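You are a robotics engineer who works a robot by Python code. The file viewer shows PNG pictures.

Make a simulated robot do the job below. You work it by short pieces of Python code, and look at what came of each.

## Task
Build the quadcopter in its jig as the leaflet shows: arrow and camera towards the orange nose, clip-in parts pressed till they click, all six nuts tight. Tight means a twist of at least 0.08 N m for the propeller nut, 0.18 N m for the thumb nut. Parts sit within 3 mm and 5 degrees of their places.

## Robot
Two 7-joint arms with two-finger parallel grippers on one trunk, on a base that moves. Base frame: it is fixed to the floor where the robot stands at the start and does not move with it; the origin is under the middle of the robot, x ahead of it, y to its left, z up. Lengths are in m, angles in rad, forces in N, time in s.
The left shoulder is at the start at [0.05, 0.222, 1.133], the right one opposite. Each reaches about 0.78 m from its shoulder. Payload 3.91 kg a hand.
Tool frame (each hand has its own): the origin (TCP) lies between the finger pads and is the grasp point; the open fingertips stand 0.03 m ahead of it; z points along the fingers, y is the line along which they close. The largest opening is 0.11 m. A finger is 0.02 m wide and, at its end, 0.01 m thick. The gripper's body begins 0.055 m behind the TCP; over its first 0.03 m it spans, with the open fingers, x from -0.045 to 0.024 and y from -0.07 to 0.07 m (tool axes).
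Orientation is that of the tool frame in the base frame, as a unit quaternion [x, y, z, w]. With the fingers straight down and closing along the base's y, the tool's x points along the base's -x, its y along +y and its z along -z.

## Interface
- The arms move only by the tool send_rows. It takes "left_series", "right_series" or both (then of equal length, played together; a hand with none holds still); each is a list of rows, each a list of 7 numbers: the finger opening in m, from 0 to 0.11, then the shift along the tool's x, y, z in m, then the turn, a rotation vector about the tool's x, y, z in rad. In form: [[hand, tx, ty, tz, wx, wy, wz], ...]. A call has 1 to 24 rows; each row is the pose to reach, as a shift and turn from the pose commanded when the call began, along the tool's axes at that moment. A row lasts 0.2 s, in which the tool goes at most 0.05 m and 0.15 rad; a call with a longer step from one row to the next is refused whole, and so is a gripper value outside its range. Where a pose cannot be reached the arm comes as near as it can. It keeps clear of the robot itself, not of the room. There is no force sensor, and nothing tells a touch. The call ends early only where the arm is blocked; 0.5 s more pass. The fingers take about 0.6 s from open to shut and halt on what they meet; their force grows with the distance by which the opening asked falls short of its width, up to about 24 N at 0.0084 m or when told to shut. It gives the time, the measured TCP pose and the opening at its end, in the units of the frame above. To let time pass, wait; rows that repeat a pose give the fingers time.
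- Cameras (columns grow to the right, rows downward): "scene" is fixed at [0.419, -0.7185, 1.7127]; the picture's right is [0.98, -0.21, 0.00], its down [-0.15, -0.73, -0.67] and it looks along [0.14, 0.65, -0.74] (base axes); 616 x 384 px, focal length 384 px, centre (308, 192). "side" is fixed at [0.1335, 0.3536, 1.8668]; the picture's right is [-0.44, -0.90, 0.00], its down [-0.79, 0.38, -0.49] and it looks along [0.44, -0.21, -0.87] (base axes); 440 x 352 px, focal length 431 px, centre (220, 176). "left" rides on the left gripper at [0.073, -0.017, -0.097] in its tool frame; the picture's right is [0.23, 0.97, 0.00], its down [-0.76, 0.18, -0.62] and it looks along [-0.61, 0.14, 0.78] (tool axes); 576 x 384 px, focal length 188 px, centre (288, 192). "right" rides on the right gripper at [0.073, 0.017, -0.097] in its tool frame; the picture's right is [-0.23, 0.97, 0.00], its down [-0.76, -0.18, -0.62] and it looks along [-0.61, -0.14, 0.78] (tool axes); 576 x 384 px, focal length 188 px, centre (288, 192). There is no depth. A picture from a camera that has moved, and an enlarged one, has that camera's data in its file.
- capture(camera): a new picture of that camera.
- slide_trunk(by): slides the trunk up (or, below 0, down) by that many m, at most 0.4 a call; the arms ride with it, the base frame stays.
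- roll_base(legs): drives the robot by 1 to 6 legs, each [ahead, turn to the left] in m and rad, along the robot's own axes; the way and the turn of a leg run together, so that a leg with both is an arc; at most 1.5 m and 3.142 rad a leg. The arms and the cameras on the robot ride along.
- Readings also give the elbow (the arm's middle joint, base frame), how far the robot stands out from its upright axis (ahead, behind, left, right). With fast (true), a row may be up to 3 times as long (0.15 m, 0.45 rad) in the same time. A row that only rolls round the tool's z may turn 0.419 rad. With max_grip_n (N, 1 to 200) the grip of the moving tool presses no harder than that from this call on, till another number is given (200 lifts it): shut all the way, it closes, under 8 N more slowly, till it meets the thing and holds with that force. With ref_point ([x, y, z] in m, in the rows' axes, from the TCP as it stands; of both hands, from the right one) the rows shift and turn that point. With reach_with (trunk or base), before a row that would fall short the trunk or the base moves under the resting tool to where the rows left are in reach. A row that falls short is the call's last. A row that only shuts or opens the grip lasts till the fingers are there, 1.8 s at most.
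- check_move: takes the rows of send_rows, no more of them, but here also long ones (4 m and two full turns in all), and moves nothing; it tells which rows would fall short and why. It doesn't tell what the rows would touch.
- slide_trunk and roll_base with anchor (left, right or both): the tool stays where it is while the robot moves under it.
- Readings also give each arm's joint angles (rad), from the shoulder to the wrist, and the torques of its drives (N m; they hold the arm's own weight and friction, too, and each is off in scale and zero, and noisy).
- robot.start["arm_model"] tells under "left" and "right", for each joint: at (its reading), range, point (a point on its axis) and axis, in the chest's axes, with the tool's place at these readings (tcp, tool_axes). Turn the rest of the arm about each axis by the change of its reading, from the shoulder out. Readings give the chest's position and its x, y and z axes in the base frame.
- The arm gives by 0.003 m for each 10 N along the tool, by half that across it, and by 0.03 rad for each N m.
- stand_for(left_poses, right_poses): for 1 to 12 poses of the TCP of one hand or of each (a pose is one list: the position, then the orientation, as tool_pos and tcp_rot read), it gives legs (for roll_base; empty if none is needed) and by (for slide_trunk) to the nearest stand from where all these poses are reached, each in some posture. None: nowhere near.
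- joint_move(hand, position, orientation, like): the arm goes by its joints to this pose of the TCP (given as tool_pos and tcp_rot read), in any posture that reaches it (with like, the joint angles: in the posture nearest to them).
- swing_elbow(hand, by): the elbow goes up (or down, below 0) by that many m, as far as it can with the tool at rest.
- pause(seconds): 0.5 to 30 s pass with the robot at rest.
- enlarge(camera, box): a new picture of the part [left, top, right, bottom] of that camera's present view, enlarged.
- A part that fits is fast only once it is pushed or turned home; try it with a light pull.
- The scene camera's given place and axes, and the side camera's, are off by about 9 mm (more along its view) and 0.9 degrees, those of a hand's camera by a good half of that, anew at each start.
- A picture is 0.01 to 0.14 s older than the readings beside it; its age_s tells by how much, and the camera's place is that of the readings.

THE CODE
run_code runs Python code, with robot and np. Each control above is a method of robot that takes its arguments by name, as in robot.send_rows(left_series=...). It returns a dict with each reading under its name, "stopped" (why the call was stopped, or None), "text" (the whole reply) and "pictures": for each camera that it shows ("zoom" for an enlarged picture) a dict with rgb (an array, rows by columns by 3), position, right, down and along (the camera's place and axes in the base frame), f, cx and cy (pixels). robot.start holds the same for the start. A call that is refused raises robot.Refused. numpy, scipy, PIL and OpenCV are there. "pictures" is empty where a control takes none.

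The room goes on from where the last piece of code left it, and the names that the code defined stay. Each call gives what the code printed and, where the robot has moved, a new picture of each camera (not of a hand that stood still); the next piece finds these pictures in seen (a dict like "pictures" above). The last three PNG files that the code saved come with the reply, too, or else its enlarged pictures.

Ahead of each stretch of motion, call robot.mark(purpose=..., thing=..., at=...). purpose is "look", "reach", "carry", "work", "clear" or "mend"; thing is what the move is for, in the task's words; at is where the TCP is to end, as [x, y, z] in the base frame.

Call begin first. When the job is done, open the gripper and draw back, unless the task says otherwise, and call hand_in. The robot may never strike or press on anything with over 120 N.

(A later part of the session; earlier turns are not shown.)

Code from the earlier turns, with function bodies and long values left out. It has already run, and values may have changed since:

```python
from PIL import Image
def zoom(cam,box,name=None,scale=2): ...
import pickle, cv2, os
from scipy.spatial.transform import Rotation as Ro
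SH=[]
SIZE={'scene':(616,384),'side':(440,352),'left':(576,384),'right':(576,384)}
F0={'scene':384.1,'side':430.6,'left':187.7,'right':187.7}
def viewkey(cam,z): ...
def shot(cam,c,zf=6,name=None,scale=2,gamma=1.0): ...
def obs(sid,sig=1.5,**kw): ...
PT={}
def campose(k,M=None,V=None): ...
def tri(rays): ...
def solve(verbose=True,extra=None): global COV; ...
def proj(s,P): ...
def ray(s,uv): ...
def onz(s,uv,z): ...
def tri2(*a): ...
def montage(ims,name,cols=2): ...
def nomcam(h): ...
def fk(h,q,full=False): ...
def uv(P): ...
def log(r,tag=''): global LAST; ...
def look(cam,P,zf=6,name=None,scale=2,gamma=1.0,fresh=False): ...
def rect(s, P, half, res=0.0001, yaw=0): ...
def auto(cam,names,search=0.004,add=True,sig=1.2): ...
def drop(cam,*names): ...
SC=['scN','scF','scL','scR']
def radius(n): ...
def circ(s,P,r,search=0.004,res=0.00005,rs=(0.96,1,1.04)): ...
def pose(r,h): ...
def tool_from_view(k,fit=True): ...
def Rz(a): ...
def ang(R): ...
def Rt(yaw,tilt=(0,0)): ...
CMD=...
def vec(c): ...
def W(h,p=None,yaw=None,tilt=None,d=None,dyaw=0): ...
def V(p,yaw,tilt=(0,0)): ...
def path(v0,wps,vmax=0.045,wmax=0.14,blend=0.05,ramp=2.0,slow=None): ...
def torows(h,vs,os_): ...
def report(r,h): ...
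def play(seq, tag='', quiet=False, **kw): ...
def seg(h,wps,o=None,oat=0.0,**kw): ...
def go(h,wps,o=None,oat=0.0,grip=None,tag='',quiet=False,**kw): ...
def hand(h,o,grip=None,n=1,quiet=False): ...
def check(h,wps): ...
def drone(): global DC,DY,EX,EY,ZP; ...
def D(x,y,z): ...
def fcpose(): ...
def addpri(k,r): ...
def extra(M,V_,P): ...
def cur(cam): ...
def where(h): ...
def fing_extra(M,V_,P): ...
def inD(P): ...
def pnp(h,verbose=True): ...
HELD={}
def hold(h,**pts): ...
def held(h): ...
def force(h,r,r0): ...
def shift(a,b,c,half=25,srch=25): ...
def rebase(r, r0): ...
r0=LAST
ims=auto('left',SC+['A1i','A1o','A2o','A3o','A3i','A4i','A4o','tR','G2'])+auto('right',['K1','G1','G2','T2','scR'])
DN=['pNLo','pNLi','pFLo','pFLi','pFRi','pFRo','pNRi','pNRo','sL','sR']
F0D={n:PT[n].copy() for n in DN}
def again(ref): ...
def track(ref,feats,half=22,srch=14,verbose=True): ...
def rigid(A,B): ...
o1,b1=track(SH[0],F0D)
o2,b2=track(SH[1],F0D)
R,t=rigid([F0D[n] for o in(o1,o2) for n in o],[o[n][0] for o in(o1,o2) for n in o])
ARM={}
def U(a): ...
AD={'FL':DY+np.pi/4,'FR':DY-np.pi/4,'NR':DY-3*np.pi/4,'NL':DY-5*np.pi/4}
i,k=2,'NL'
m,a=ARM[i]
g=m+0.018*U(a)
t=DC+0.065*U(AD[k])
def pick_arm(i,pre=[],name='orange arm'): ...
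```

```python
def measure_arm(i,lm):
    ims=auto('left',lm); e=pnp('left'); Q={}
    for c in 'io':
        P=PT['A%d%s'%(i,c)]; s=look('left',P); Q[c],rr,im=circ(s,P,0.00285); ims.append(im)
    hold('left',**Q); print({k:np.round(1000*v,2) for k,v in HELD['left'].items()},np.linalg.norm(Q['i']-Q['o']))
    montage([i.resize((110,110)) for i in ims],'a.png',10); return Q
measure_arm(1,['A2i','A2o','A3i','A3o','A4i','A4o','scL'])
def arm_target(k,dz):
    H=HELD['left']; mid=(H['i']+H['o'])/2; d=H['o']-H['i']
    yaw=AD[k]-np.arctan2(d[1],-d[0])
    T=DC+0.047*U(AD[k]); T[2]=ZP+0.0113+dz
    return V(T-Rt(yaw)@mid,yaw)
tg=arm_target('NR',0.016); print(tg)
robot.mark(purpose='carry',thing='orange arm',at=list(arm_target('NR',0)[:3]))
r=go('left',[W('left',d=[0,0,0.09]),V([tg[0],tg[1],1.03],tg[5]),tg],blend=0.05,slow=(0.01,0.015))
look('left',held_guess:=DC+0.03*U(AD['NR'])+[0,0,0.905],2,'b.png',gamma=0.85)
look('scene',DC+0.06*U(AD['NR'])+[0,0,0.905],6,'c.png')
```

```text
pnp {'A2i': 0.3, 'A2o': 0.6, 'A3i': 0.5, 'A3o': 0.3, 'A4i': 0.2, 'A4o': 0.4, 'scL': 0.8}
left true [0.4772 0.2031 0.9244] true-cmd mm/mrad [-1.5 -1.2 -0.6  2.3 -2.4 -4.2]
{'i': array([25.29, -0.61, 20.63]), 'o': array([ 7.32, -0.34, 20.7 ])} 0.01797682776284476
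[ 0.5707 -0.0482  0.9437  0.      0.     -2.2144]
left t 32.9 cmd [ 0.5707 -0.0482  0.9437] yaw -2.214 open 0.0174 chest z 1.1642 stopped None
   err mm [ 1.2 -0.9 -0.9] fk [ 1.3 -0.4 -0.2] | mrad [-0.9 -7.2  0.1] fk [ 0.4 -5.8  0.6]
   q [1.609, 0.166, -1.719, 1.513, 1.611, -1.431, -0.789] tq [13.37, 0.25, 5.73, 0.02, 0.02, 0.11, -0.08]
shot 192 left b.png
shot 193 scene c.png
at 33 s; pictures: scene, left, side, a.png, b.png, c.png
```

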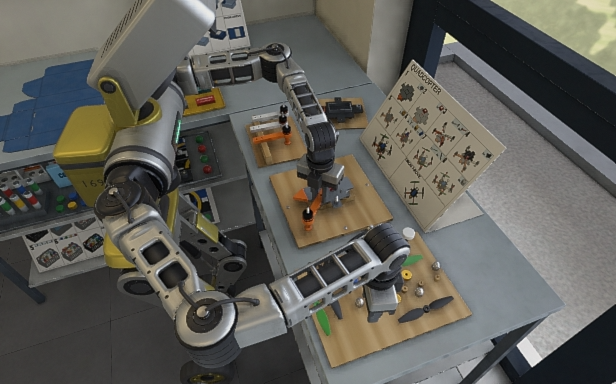

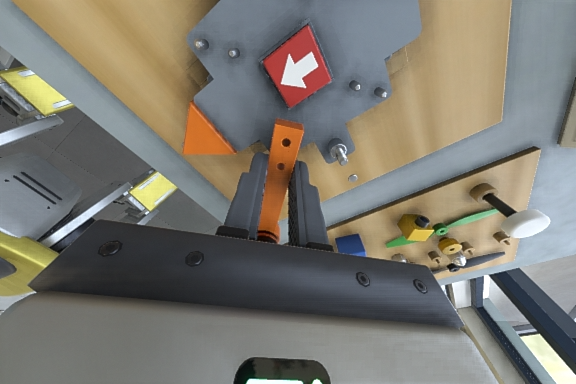

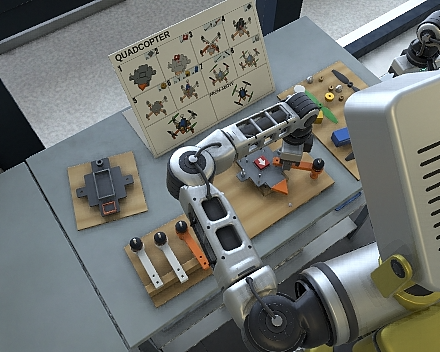

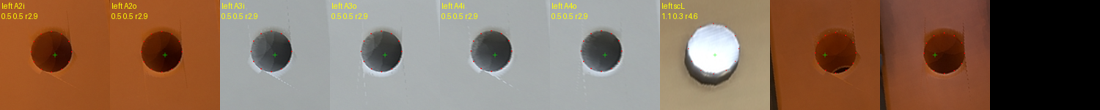

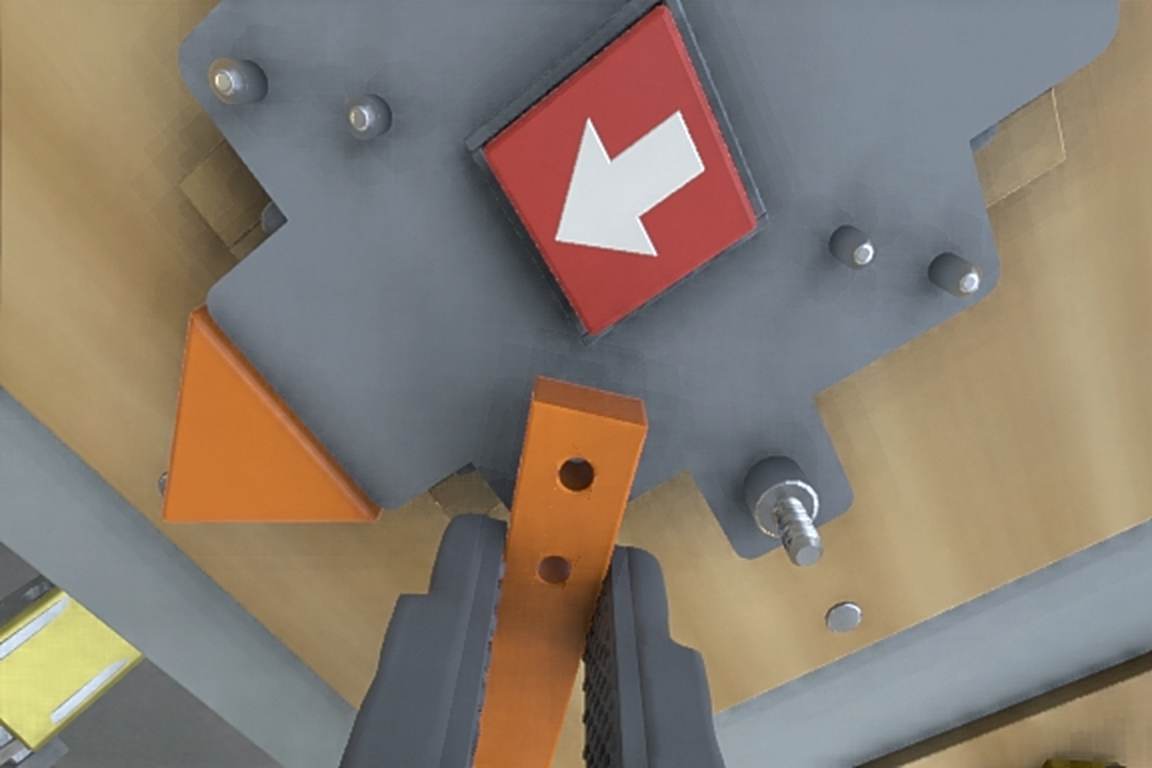

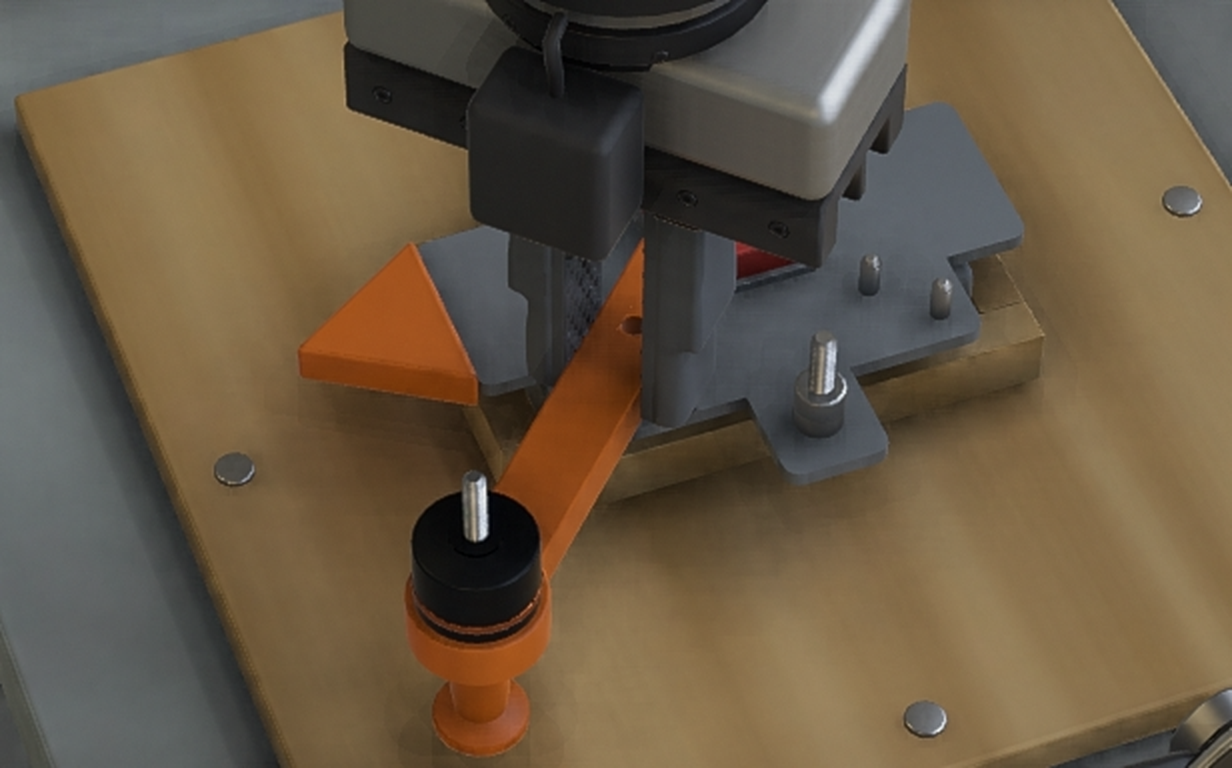

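```python
obs(192,pNLo=(223,80),pNLi=(358,117),pFRi=(863,253),pFRo=(969,283),sR=(806,552),scR=(843,616))
pnp('left'); H=held('left')
print({k:proj(SH[192],v) for k,v in H.items()})
def inA(k,P):
    a=AD[k]; P=np.array(P); return np.round(1000*np.array([(P-DC)@U(a),(P-DC)@U(a+np.pi/2),P[2]-ZP]),2)
print({k:inA('NR',v) for k,v in H.items()})
print(inA('NR',onz(SH[192],(576,473),H['i'][2])),inA('NR',onz(SH[192],(554,569),H['o'][2])),inA('NR',tri2((192,(554,569)),(193,(633,324)))[0]))
print('shaft',inA('NR',onz(SH[193],(474,477),H['o'][2]+0.0389)))
for n,u in dict(aT=(555,240),aL=(589,117),aR=(657,256),aSL=(680,110),aSR=(705,169)).items():
    P,e=tri2((192,u),(175,dict(aT=(597,339),aL=(630,296),aR=(661,357),aSL=(684,302),aSR=(696,326))[n])); PT[n]=P; print(n,inD(P),e)
s=look('side',DC+0.14*U(AD['NR'])+[0,0,0.94],6,'a.png',2)
```

```text
pnp {'pNLo': 0.5, 'pNLi': 0.5, 'pFRi': 0.7, 'pFRo': 1.3, 'sR': 1.8, 'scR': 0.4}
left true [ 0.5718 -0.0485  0.9435] true-cmd mm/mrad [ 1.1 -0.3 -0.2 -1.  -7.2  0.7]
{'i': array([[575.798 , 474.0093]]), 'o': array([[553.6504, 569.2834]])}
{'i': array([37.53,  1.14, 27.19]), 'o': array([55.51,  1.16, 27.06])}
[37.36  1.14 27.19] [55.44  1.21 27.06] [55.47  1.03 27.11]
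shaft [140.03   0.82  65.96]
aT [-12.13  -0.08  11.54] [0.9 0.6]
aL [ 0.15  9.81 11.92] [0.5 0.3]
aR [ -0.08 -10.3   11.12] [0.2 0.1]
aSL [11.33  3.71 11.73] [1.  0.6]
aSR [11.19 -4.24 11.43] [0.7 0.4]
shot 194 side a.png
at 33 s; pictures: a.png
```

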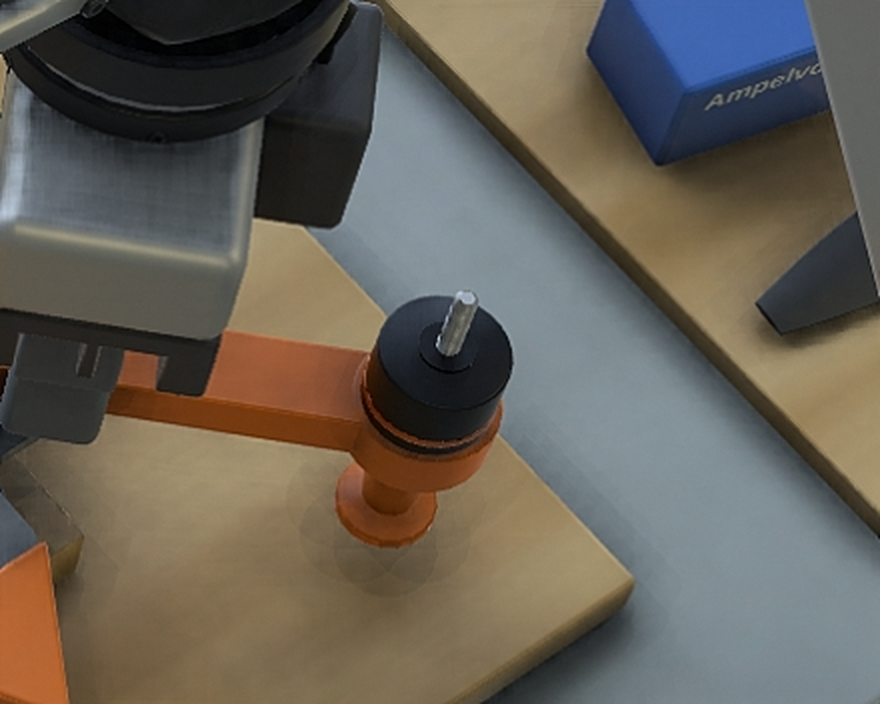

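```python
def zerr(h,r=None):
    r=r or LAST; p3,_=fk(h,r[h+'_joint angles']); A=np.array(r['chest axes']).T
    return r[h+'_tool_pos'][2]-CMD[h]['p'][2]
def seat_arm(k,press=0.0045):
    H=held('left'); mid=(H['i']+H['o'])/2; T=DC+0.047*U(AD[k]); d=T-mid; d[2]=0; gap=mid[2]-(ZP+0.0113)
    dd=H['o']-H['i']; dy=(AD[k]-np.arctan2(dd[1],dd[0])+np.pi)%(2*np.pi)-np.pi
    d+=-0.018*(-dy)*U(AD[k]+np.pi/2)*1.0
    print('corr',d*1000,dy,'gap',gap); global r0,ZS; r0=LAST
    ZS=CMD['left']['p'][2]-gap
    a=W('left',d=d+[0,0,-0.002],dyaw=dy); b=a.copy(); b[2]=ZS+0.005
    r=go('left',[a,b],vmax=0.005,blend=0.001,quiet=True); print('zerr',zerr('left'))
    if zerr('left')>0.0025: report(r,'left'); return False
    robot.mark(purpose='work',thing='arm',at=[b[0],b[1],ZS])
    b[2]=ZS-press; r=go('left',[b],vmax=0.005); force('left',r,r0); return True
seat_arm('NR')
REFS=look('scene',DC+0.06*U(AD['NR'])+[0,0,0.905],6,'c.png')
```

```text
corr [-1.2261  0.2951  0.    ] -0.0007705013419538886 gap 0.01582770369301012
zerr 4.508558024374221e-05
left t 35.1 cmd [ 0.5695 -0.0479  0.9234] yaw -2.215 open 0.0174 chest z 1.1621 stopped None
   err mm [-0.2 -0.5  4.7] fk [-0.6 -1.6  4. ] | mrad [-0.9 -2.7  2.7] fk [-2.7 -0.1  2.6]
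   q [1.595, 0.162, -1.749, 1.508, 1.607, -1.396, -0.789] tq [9.57, -0.41, 3.88, -0.23, 0.13, 0.24, -0.16]
   push by hand N [-0.4 -1.  -8.3] dtq [-3.8  -0.66 -1.85 -0.25  0.11  0.13 -0.08]
shot 195 scene c.png
at 35 s; pictures: scene, left, side, c.png
```

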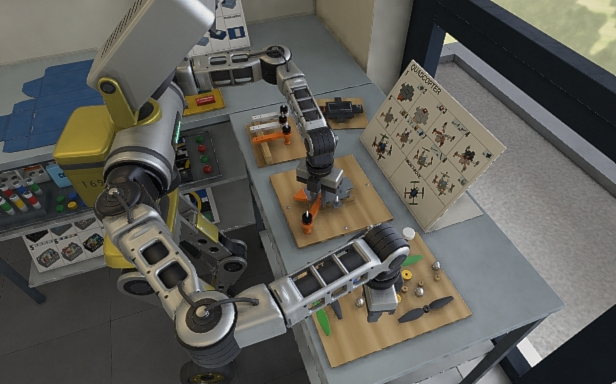

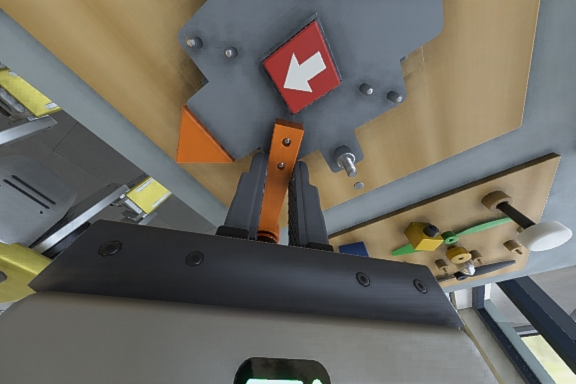

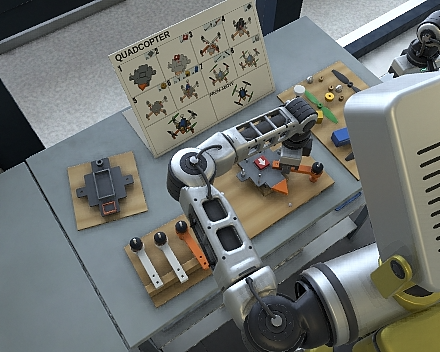

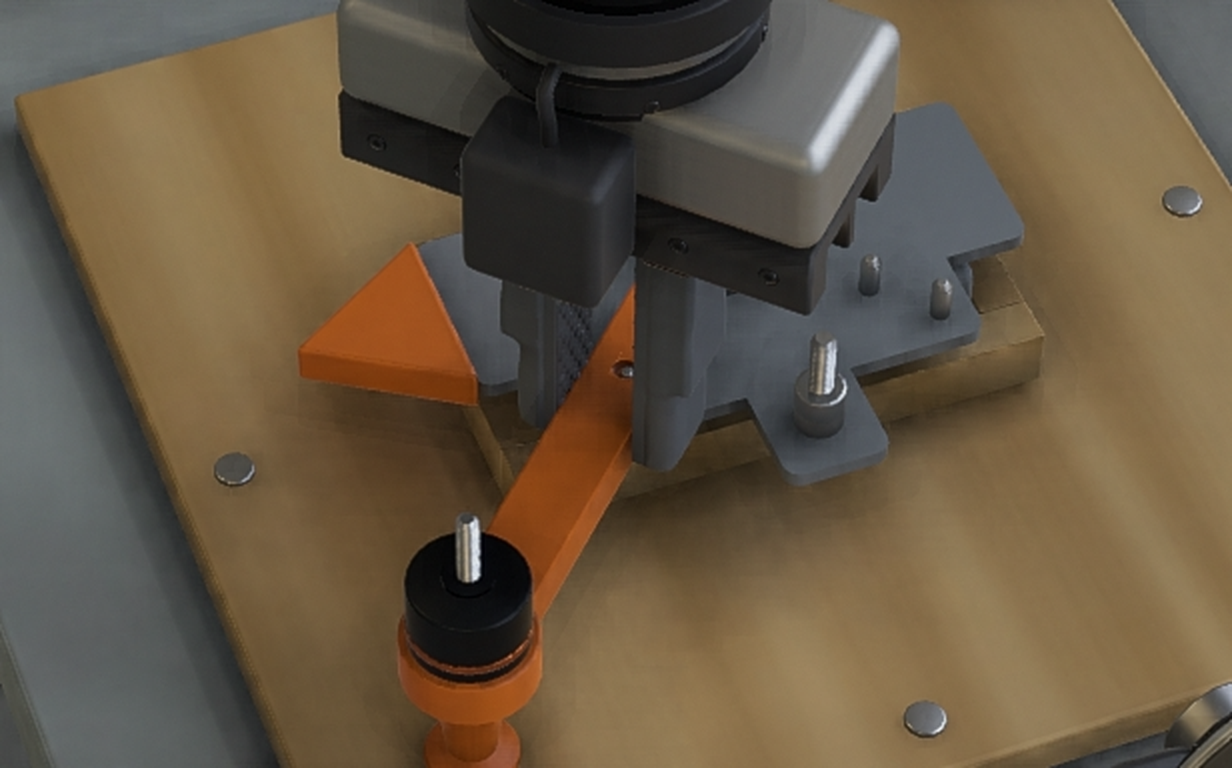

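```python
r=go('left',[W('left',d=[0,0,0.0072])],vmax=0.004); force('left',r,r0)
b=again(REFS)
for nm,c in dict(stud=(823,345),pinF=(940,290),nose=(305,350),shaft=(468,525),hole=(622,368),hand=(768,276)).items(): print(nm,shift(REFS,b,c,14))
```

```text
left t 36.3 cmd [ 0.5695 -0.0479  0.9306] yaw -2.215 open 0.0174 chest z 1.1619 stopped None
   err mm [-0.3  0.1  0. ] fk [ 0.5 -0.6 -0.7] | mrad [0.9 2.7 4.5] fk [-1.9  3.3  3.5]
   q [1.599, 0.164, -1.744, 1.508, 1.613, -1.403, -0.791] tq [13.93, 0.3, 5.93, 0.07, 0.12, 0.08, -0.05]
   push by hand N [-0.4  0.2  1.3] dtq [ 0.56  0.05  0.2   0.05  0.1  -0.03  0.03]
stud [-0.07 -0.17  0.99]
pinF [-0.01 -0.02  1.  ]
nose [0.09 0.04 0.98]
shaft [ 0.72 -6.45  0.98]
hole [ 1.82 -5.32  0.68]
hand [ 2.7  -5.89  0.79]
at 36 s; pictures: scene, side, 267_zoom.png
```

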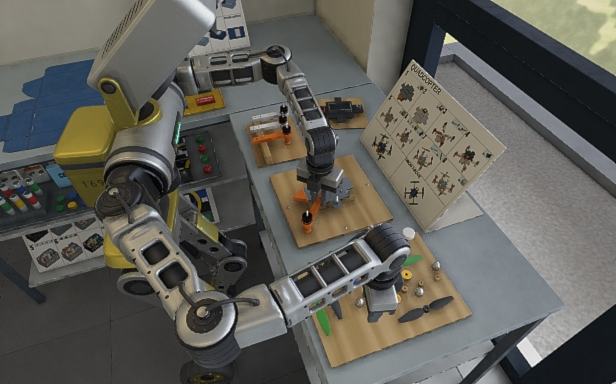

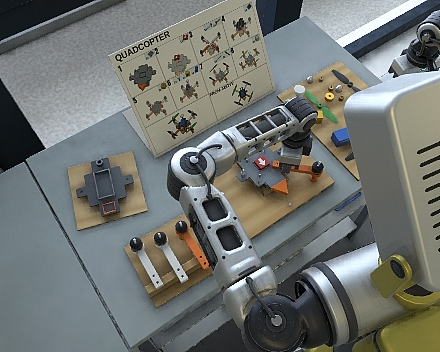

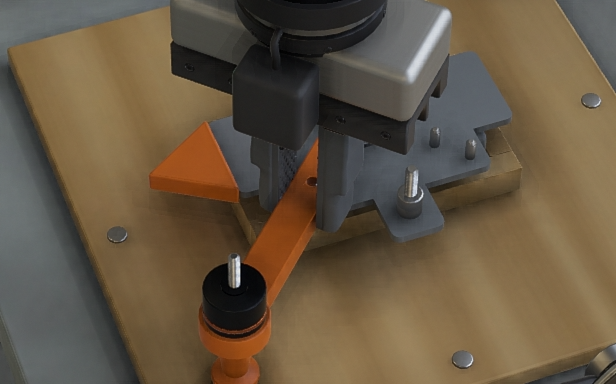

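```python
v=W('left'); v[2]=ZS-0.0085
r=go('left',[v],vmax=0.005); force('left',r,r0)
b=again(REFS)
for nm,c in dict(stud=(823,345),nose=(305,350),shaft=(468,525),hole=(622,368),hand=(768,276)).items(): print(nm,shift(REFS,b,c,14))
look('left',DC+0.04*U(AD['NR'])+[0,0,0.905],4.5,'b.png',gamma=0.85)
v[2]=ZS+0.002
r=go('left',[v],vmax=0.005); force('left',r,r0)
b=again(REFS)
for nm,c in dict(stud=(823,345),nose=(305,350),shaft=(468,525),hole=(622,368),hand=(768,276)).items(): print(nm,shift(REFS,b,c,14))
```

```text
left t 37.4 cmd [ 0.5695 -0.0479  0.9194] yaw -2.215 open 0.0174 chest z 1.1641 stopped None
   err mm [ 0.  -0.5  8.3] fk [ 0.9 -1.5 10.4] | mrad [-3.6 -1.8  2.7] fk [-2.2 -1.5  2.9]
   q [1.592, 0.159, -1.745, 1.501, 1.604, -1.4, -0.792] tq [7.67, 0.11, 1.74, -0.06, -0.31, 0.6, -0.09]
   push by hand N [  2.   -2.3 -15.7] dtq [-5.7  -0.14 -3.99 -0.08 -0.33  0.49 -0.01]
stud [0.49 2.32 0.97]
nose [0.56 0.78 0.98]
shaft [2.75 2.42 0.98]
hole [1.96 1.83 0.77]
hand [3.56 3.29 0.72]
shot 199 left b.png
left t 38.3 cmd [ 0.5695 -0.0479  0.9299] yaw -2.215 open 0.0174 chest z 1.1623 stopped None
   err mm [-0.4  0.  -1.9] fk [ 0.6 -0.8 -1.4] | mrad [-2.7  0.9  2.7] fk [-2.3  2.8  4.2]
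   q [1.593, 0.164, -1.742, 1.51, 1.606, -1.403, -0.787] tq [13.35, -1.21, 5.85, -0.19, 0.39, -0.2, -0.03]
   push by hand N [-2.1  0.9  1.3] dtq [-0.02 -1.46  0.12 -0.21  0.37 -0.31  0.05]
stud [0.18 1.04 0.98]
nose [ 0.48 -0.    0.98]
shaft [0.59 0.27 0.98]
hole [0.67 0.82 0.88]
hand [1.82 0.87 0.84]
at 38 s; pictures: scene, side, b.png
```

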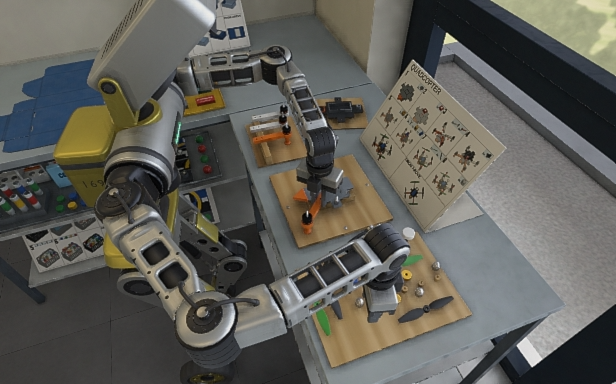

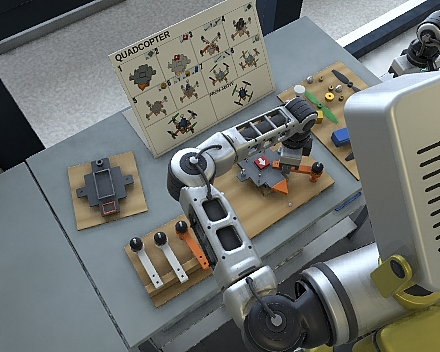

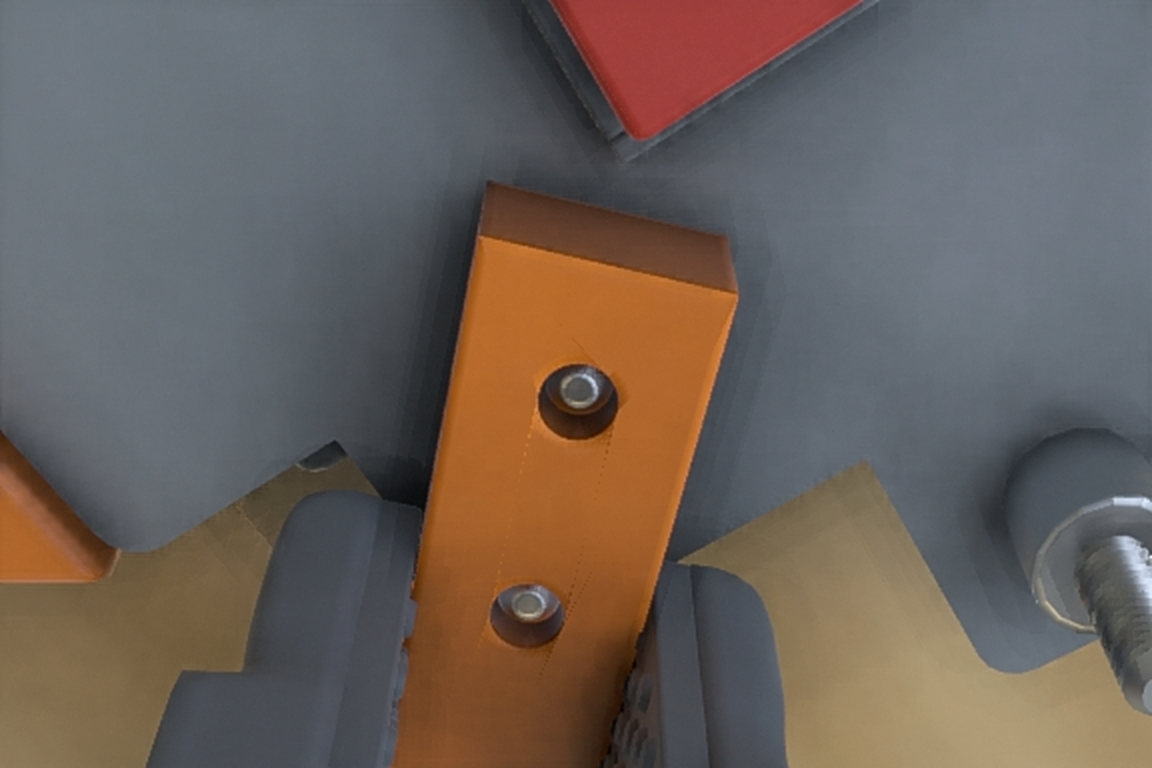

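```python
v[2]=ZS+0.0033
r=go('left',[v],vmax=0.005); force('left',r,r0)
b=again(REFS)
for nm,c in dict(stud=(823,345),pinF=(940,290),nose=(305,350),shaft=(468,525),hole=(622,368),hand=(768,276)).items(): print(nm,shift(REFS,b,c,14))
a=again(SH[199]) if False else look('left',DC+0.04*U(AD['NR'])+[0,0,0.905],4.5,'b.png',gamma=0.85)
```

```text
left t 38.8 cmd [ 0.5695 -0.0479  0.9312] yaw -2.215 open 0.0174 chest z 1.1626 stopped None
   err mm [ 0.  -1.7 -1.1] fk [ 0.4 -1.  -0.9] | mrad [-0.   4.5  2.7] fk [0.2 3.8 0.7]
   q [1.595, 0.162, -1.74, 1.508, 1.609, -1.408, -0.791] tq [13.73, -0.29, 6.07, 0.2, 0.11, 0.11, -0.11]
   push by hand N [-0.6 -0.2  1.1] dtq [ 0.36 -0.54  0.34  0.18  0.09  0.   -0.03]
stud [0.09 0.83 0.99]
pinF [0.74 1.39 0.96]
nose [0.34 0.03 0.98]
shaft [ 0.98 -5.82  0.99]
hole [ 1.28 -5.14  0.53]
hand [ 3.53 -4.94  0.73]
shot 203 left b.png
at 39 s; pictures: scene, side, b.png
```

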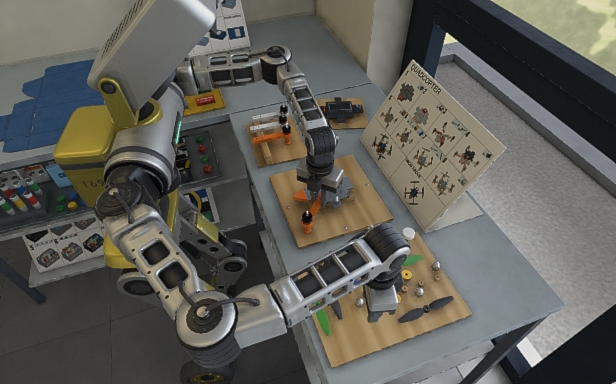

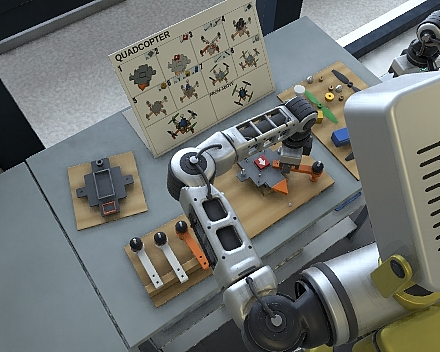

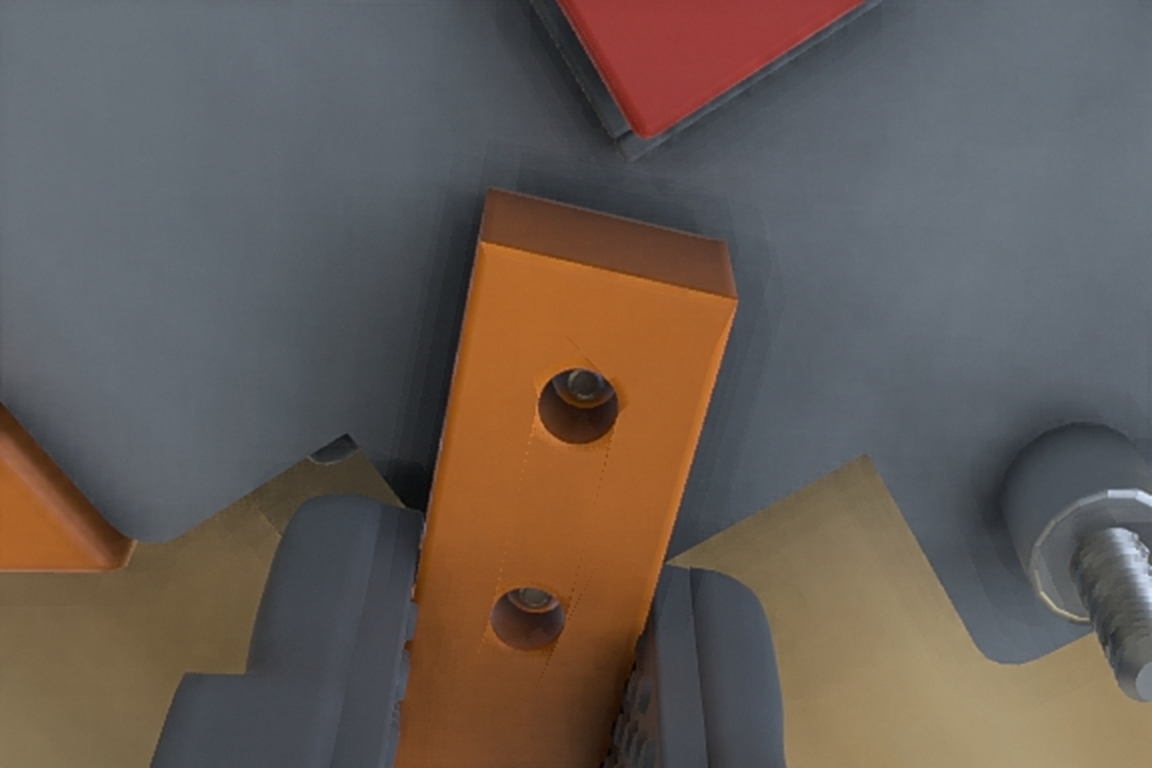

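```python
v[2]=ZS+0.0115; go('left',[v],vmax=0.008,quiet=True)
v[2]=ZS+0.005; go('left',[v],vmax=0.006,quiet=True); print(zerr('left'))
v[2]=ZS-0.008; r=go('left',[v],vmax=0.006); force('left',r,r0)
def release(h,z,o,name):
    v=W(h); v[2]=z; robot.mark(purpose='clear',thing=name,at=[v[0],v[1],z+0.08])
    vs,os_=seg(h,[v],vmax=0.008); play({h:(vs+[v],os_+[o])},quiet=True)
release('left',ZS+0.0003,0.03,'orange arm')
m,a=ARM[2]; g=m+0.018*U(a)
def longrows(h,wps):
    c=CMD[h]; R=Rt(c['yaw'],c['tilt']); return [[c['o']]+list(map(float,R.T@(w[:3]-c['p'])))+[0,0,float(-(w[5]-c['yaw']))] for w in wps]
AD['NL']=DY-5*np.pi/4; t=DC+0.065*U(AD['NL'])
print(robot.check_move(left_series=longrows('left',[W('left',d=[0,0,0.08]),V([g[0],g[1],1.0],a),V([g[0],g[1],0.925],a),V([g[0],g[1],1.02],a),V([t[0],t[1],1.02],(a+AD['NL'])/2),V([t[0],t[1],1.0],AD['NL']),V([t[0],t[1],0.92],AD['NL'])]))['text'])
```

```text
-0.0008549144197561587
left t 41.4 cmd [ 0.5695 -0.0479  0.9199] yaw -2.215 open 0.0174 chest z 1.1624 stopped None
   err mm [ 0.4 -0.6  8.8] fk [-0.1 -1.1  7.9] | mrad [-3.6 -1.8  4.5] fk [-1.8 -0.5  3.7]
   q [1.585, 0.162, -1.737, 1.503, 1.597, -1.407, -0.791] tq [7.24, -1.05, 1.91, -0.85, -0.28, 0.65, -0.19]
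   push by hand N [  2.   -3.  -16.2] dtq [-6.13 -1.3  -3.82 -0.87 -0.3   0.54 -0.11]
every row is in reach
at 42 s; pictures: scene, left, side
```

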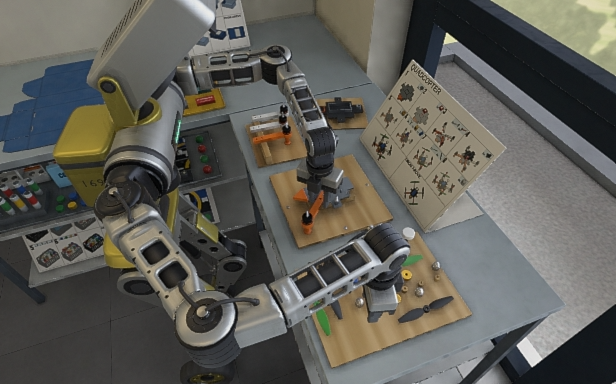

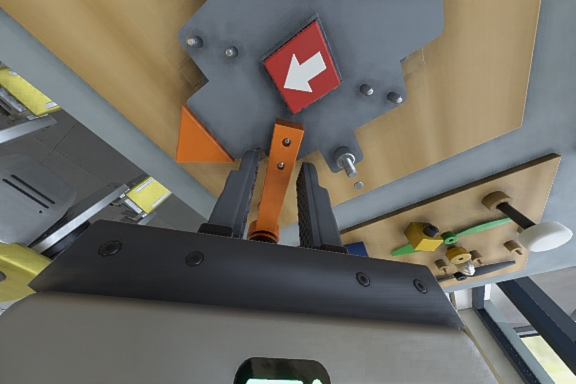

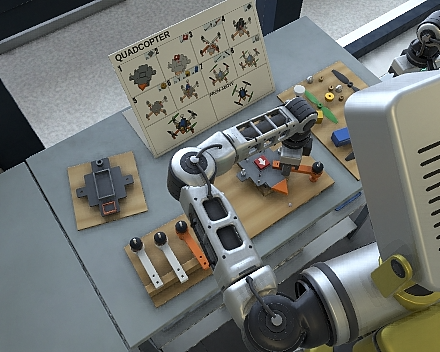

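```python
DN+=['aT','aL','aR','aSL','aSR']
LOC={n:np.r_[inD(PT[n])]/1000 for n in DN}
for n in DN:
    if n[0]=='a': LOC[n][2]=0.0113
def setdrone(c,y):
    global DC,DY,EX,EY
    DC=np.r_[c[:2],0]; DY=y; EX=Rz(y)[:,0]; EY=Rz(y)[:,1]
    for n in LOC: PT[n]=D(LOC[n][0],LOC[n][1],ZP+LOC[n][2])
    for k,a in dict(FL=1,FR=-1,NR=-3,NL=-5).items(): AD[k]=DY+a*np.pi/4
    print('drone',DC,np.degrees(DY))
DREF=dict(s=SH[175],c=DC.copy(),y=DY,P={n:PT[n].copy() for n in DN})
DREF['P'].update(nose1=onz(SH[175],(219,470),ZP+0.003),nose2=onz(SH[175],(333,362),ZP+0.003),tail1=onz(SH[175],(870,225),ZP),tail2=onz(SH[175],(944,352),ZP))
def retrack(names,ref=None,thr=0.8):
    ref=ref or DREF; o,b=track(ref['s'],{n:ref['P'][n] for n in names})
    ok=[n for n in o if o[n][1]>thr]; R,t=rigid([ref['P'][n] for n in ok],[o[n][0] for n in ok])
    setdrone(R@ref['c']+t,ref['y']+np.arctan2(R[1,0],R[0,0])); return b
pick_arm(2,[W('left',d=[0,0,0.08])])
b=retrack(['pNLo','pNLi','pFLo','pFLi','pFRi','pFRo','sL','sR','aT','nose1','tail1','tail2']); b['im'].save('b.png')
measure_arm(2,['A3i','A3o','A4i','A4o'])
```

```text
left t 48.0 cmd [0.4541 0.2523 0.925 ] yaw 0.137 open 0.0172 chest z 1.1648 stopped None
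   err mm [-1.4 -0.5 -0.7] fk [0.2 0.1 0. ] | mrad [ 2.3 -3.9  0.7] fk [ 2.6 -4.5 -0.8]
   q [1.672, 1.339, -1.899, 2.402, 1.41, -1.4, 1.293] tq [6.59, -0.94, 4.36, 0.88, 0.06, 0.09, -0.09]
   pNLo [ 0.44 -0.34] 0.94;   pNLi [ 0.32 -0.45] 0.94;   pFLo [ 0.38 -0.75] 0.96;   pFLi [ 0.3  -0.86] 0.96;   pFRi [ 0.12 -0.71] 0.95;   pFRo [ 0.09 -0.73] 0.95;   sL [ 0.44 -0.75] 0.96;   sR [ 0.01 -0.55] 0.98;   aT [ 0.21 -0.62] 0.99;   nose1 [ 0.15 -0.11] 0.98;   tail1 [-0.   -0.93] 0.88;   tail2 [ 0.05 -0.96] 0.95;
drone [0.6079 0.0025 0.    ] 8.749881710308609
pnp {'A3i': 0.2, 'A3o': 0.0, 'A4i': 0.2, 'A4o': 0.2}
left true [0.4538 0.2518 0.9254] true-cmd mm/mrad [-0.3 -0.6  0.4  3.2 -5.6 -0.7]
{'i': array([26.61, -0.52, 21.61]), 'o': array([ 8.61, -0.31, 21.73])} 0.017996240788522463
at 48 s; pictures: scene, left, side, b.png, a.png
```

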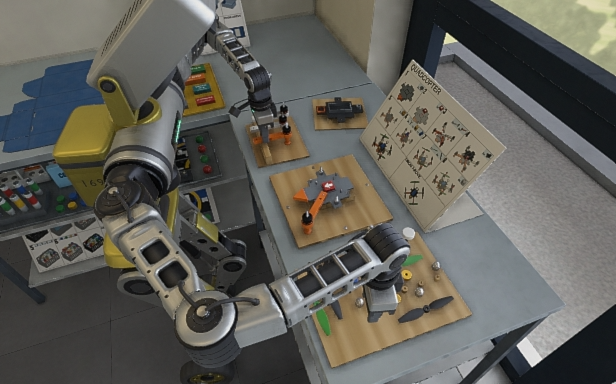

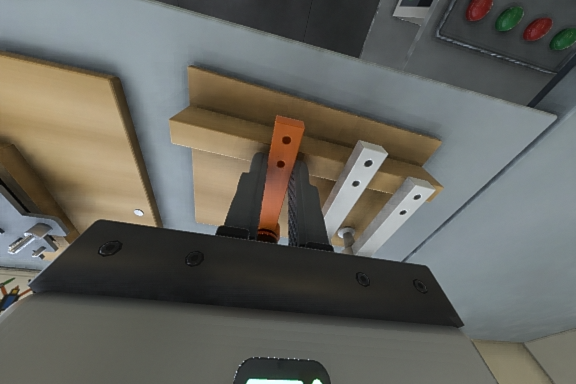

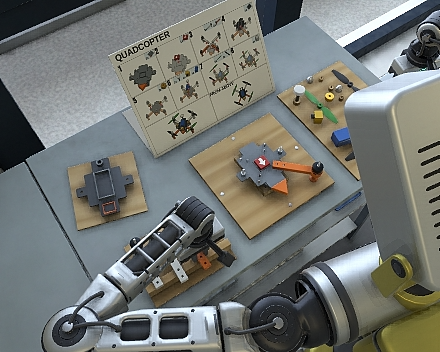

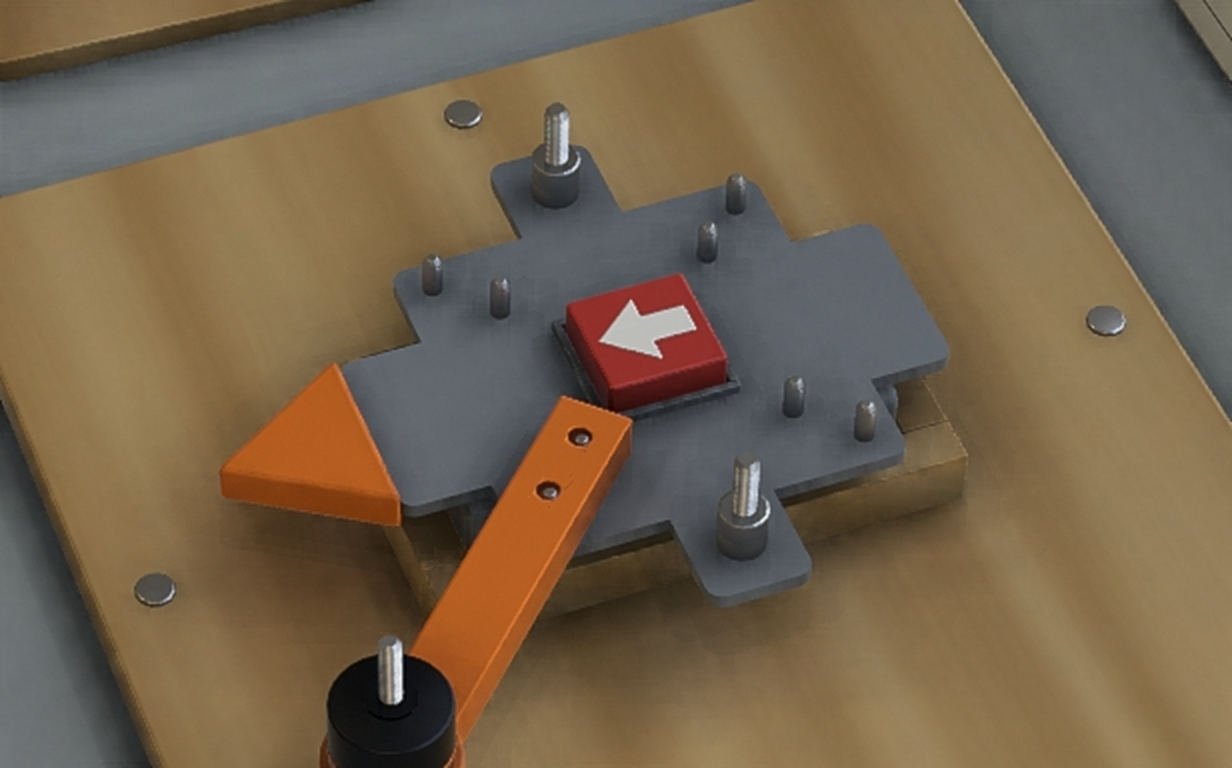

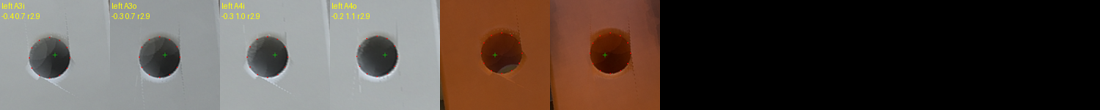

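```python
def torows(h,vs,os_):
    c=CMD[h]; R=Rt(c['yaw'],c['tilt']); out=[]
    for v,o in zip(vs,os_):
        rv=Ro.from_matrix(R.T@Rt(v[5],v[3:5])).as_rotvec(); want=np.array([0,0,-(v[5]-c['yaw'])]); n=np.linalg.norm(rv)
        if n>1e-9:
            alt=rv*(1-2*np.pi/n)
            if np.linalg.norm(alt-want)<np.linalg.norm(rv-want): rv=alt
        out.append([float(o)]+[float(x) for x in R.T@(v[:3]-c['p'])]+[float(x) for x in rv])
    return out
def go(h,wps,o=None,oat=0.0,grip=None,tag='',quiet=False,**kw):
    ex={'_long':True}
    if grip: ex['max_grip_n']=grip
    if kw.get('wmax',0)>0.15: ex['fast']=True
    return play({h:seg(h,wps,o,oat,**kw)},tag,quiet,**ex)
def carry_arm(k,name,zc=1.025,**kw):
    tg=arm_target(k,0.0145); print(tg)
    robot.mark(purpose='carry',thing=name,at=list(arm_target(k,0)[:3]))
    return go('left',[W('left',d=[0,0,zc-0.925-0.005]),V([tg[0],tg[1],zc],tg[5]),tg],blend=0.035,slow=(0.01,0.015),**kw)
r=carry_arm('NL','orange arm',wmax=0.26)
look('left',DC+0.02*U(AD['NL'])+[0,0,0.905],1.9,'b.png',gamma=0.85)
```

```text
[ 0.5557  0.0406  0.9432  0.      0.     -3.7857]
left t 52.5 cmd [0.5557 0.0406 0.9432] yaw -3.786 open 0.0172 chest z 1.1648 stopped None
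   err mm [-2.3 -0.6  0.3] fk [ 0.3  0.3 -0.7] | mrad [0.6 1.9 5.7] fk [-0.4  1.2  5.3]
   q [1.58, 0.473, -1.688, 1.81, 1.553, -1.459, -2.36] tq [12.73, -0.4, 6.31, 0.08, -0.01, 0.13, -0.05]
shot 213 left b.png
at 53 s; pictures: scene, left, side, b.png
```

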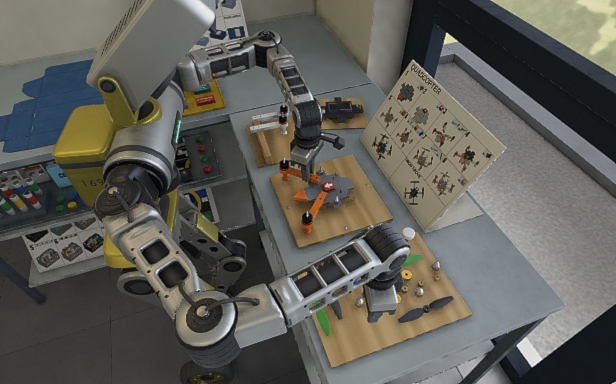

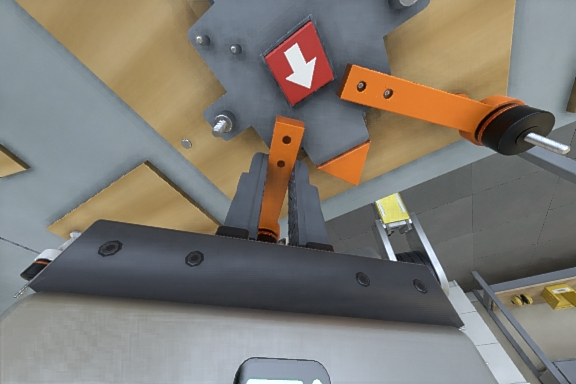

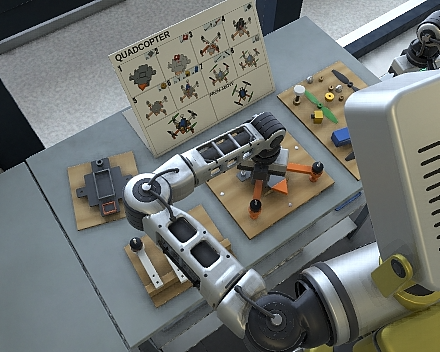

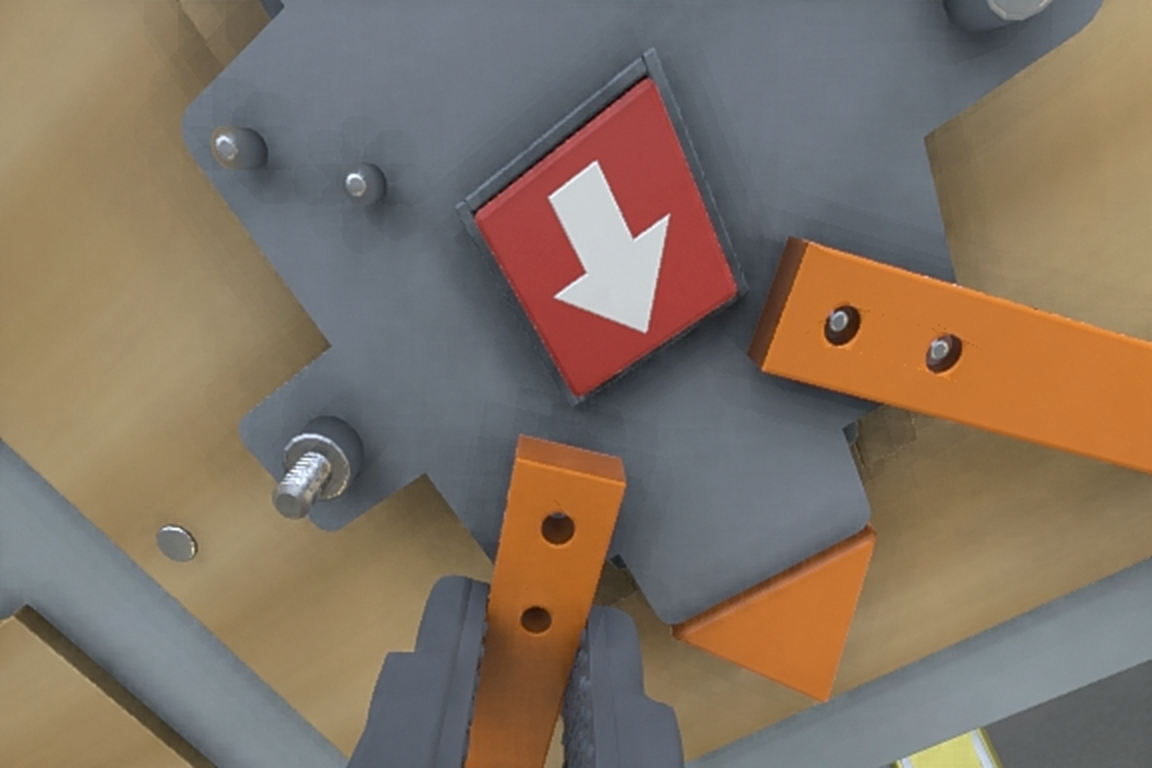

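```python
obs(213,pFLo=(224,147),pFLi=(355,184),pNRi=(838,321),pNRo=(939,350),sL=(289,503),scL=(175,542),aT=(647,334),aL=(553,297),aR=(670,213),aSL=(549,197),aSR=(596,160))
pnp('left'); H=held('left'); print({k:(proj(SH[213],v),inA('NL',v)) for k,v in H.items()})
chk=max(np.linalg.norm(proj(SH[213],H['i'])[0]-(557,528)),np.linalg.norm(proj(SH[213],H['o'])[0]-(535,619))); print(chk)
if chk<3 and seat_arm('NL',0.007):
    release('left',ZS+0.0003,0.03,'orange arm')
    look('left',DC+0.04*U(AD['NL'])+[0,0,0.905],3,'b.png',1.5,gamma=0.85)
```

```text
pnp {'pFLo': 0.9, 'pFLi': 1.1, 'pNRi': 0.5, 'pNRo': 0.5, 'sL': 1.4, 'scL': 0.8, 'aT': 0.6, 'aL': 1.0, 'aR': 0.6, 'aSL': 2.0, 'aSR': 1.2}
left true [0.5555 0.0397 0.9434] true-cmd mm/mrad [-0.2 -0.9  0.2 -0.7  1.2  5.6]
{'i': (array([[557.1669, 528.4361]]), array([37.64,  0.66, 26.09])), 'o': (array([[535.5371, 619.6908]]), array([55.63,  0.77, 25.98]))}
0.8750278152644307
corr [0.1884 0.8733 0.    ] -0.005627839874746243 gap 0.014735662641156
zerr -0.0001555401565064285
left t 54.8 cmd [0.5558 0.0414 0.9215] yaw -3.791 open 0.0172 chest z 1.1657 stopped None
   err mm [-0.9 -1.9  6.6] fk [-0.8 -1.1  8. ] | mrad [-1.9  0.6  2.5] fk [-0.9  2.7  2.5]
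   q [1.55, 0.469, -1.7, 1.799, 1.525, -1.44, -2.372] tq [8.0, -0.98, 2.39, -1.18, -0.68, 0.94, -0.12]
   push by hand N [  4.2  -3.7 -16.5] dtq [-4.73 -0.58 -3.92 -1.26 -0.67  0.81 -0.07]
shot 215 left b.png
at 56 s; pictures: scene, left, side, b.png
```

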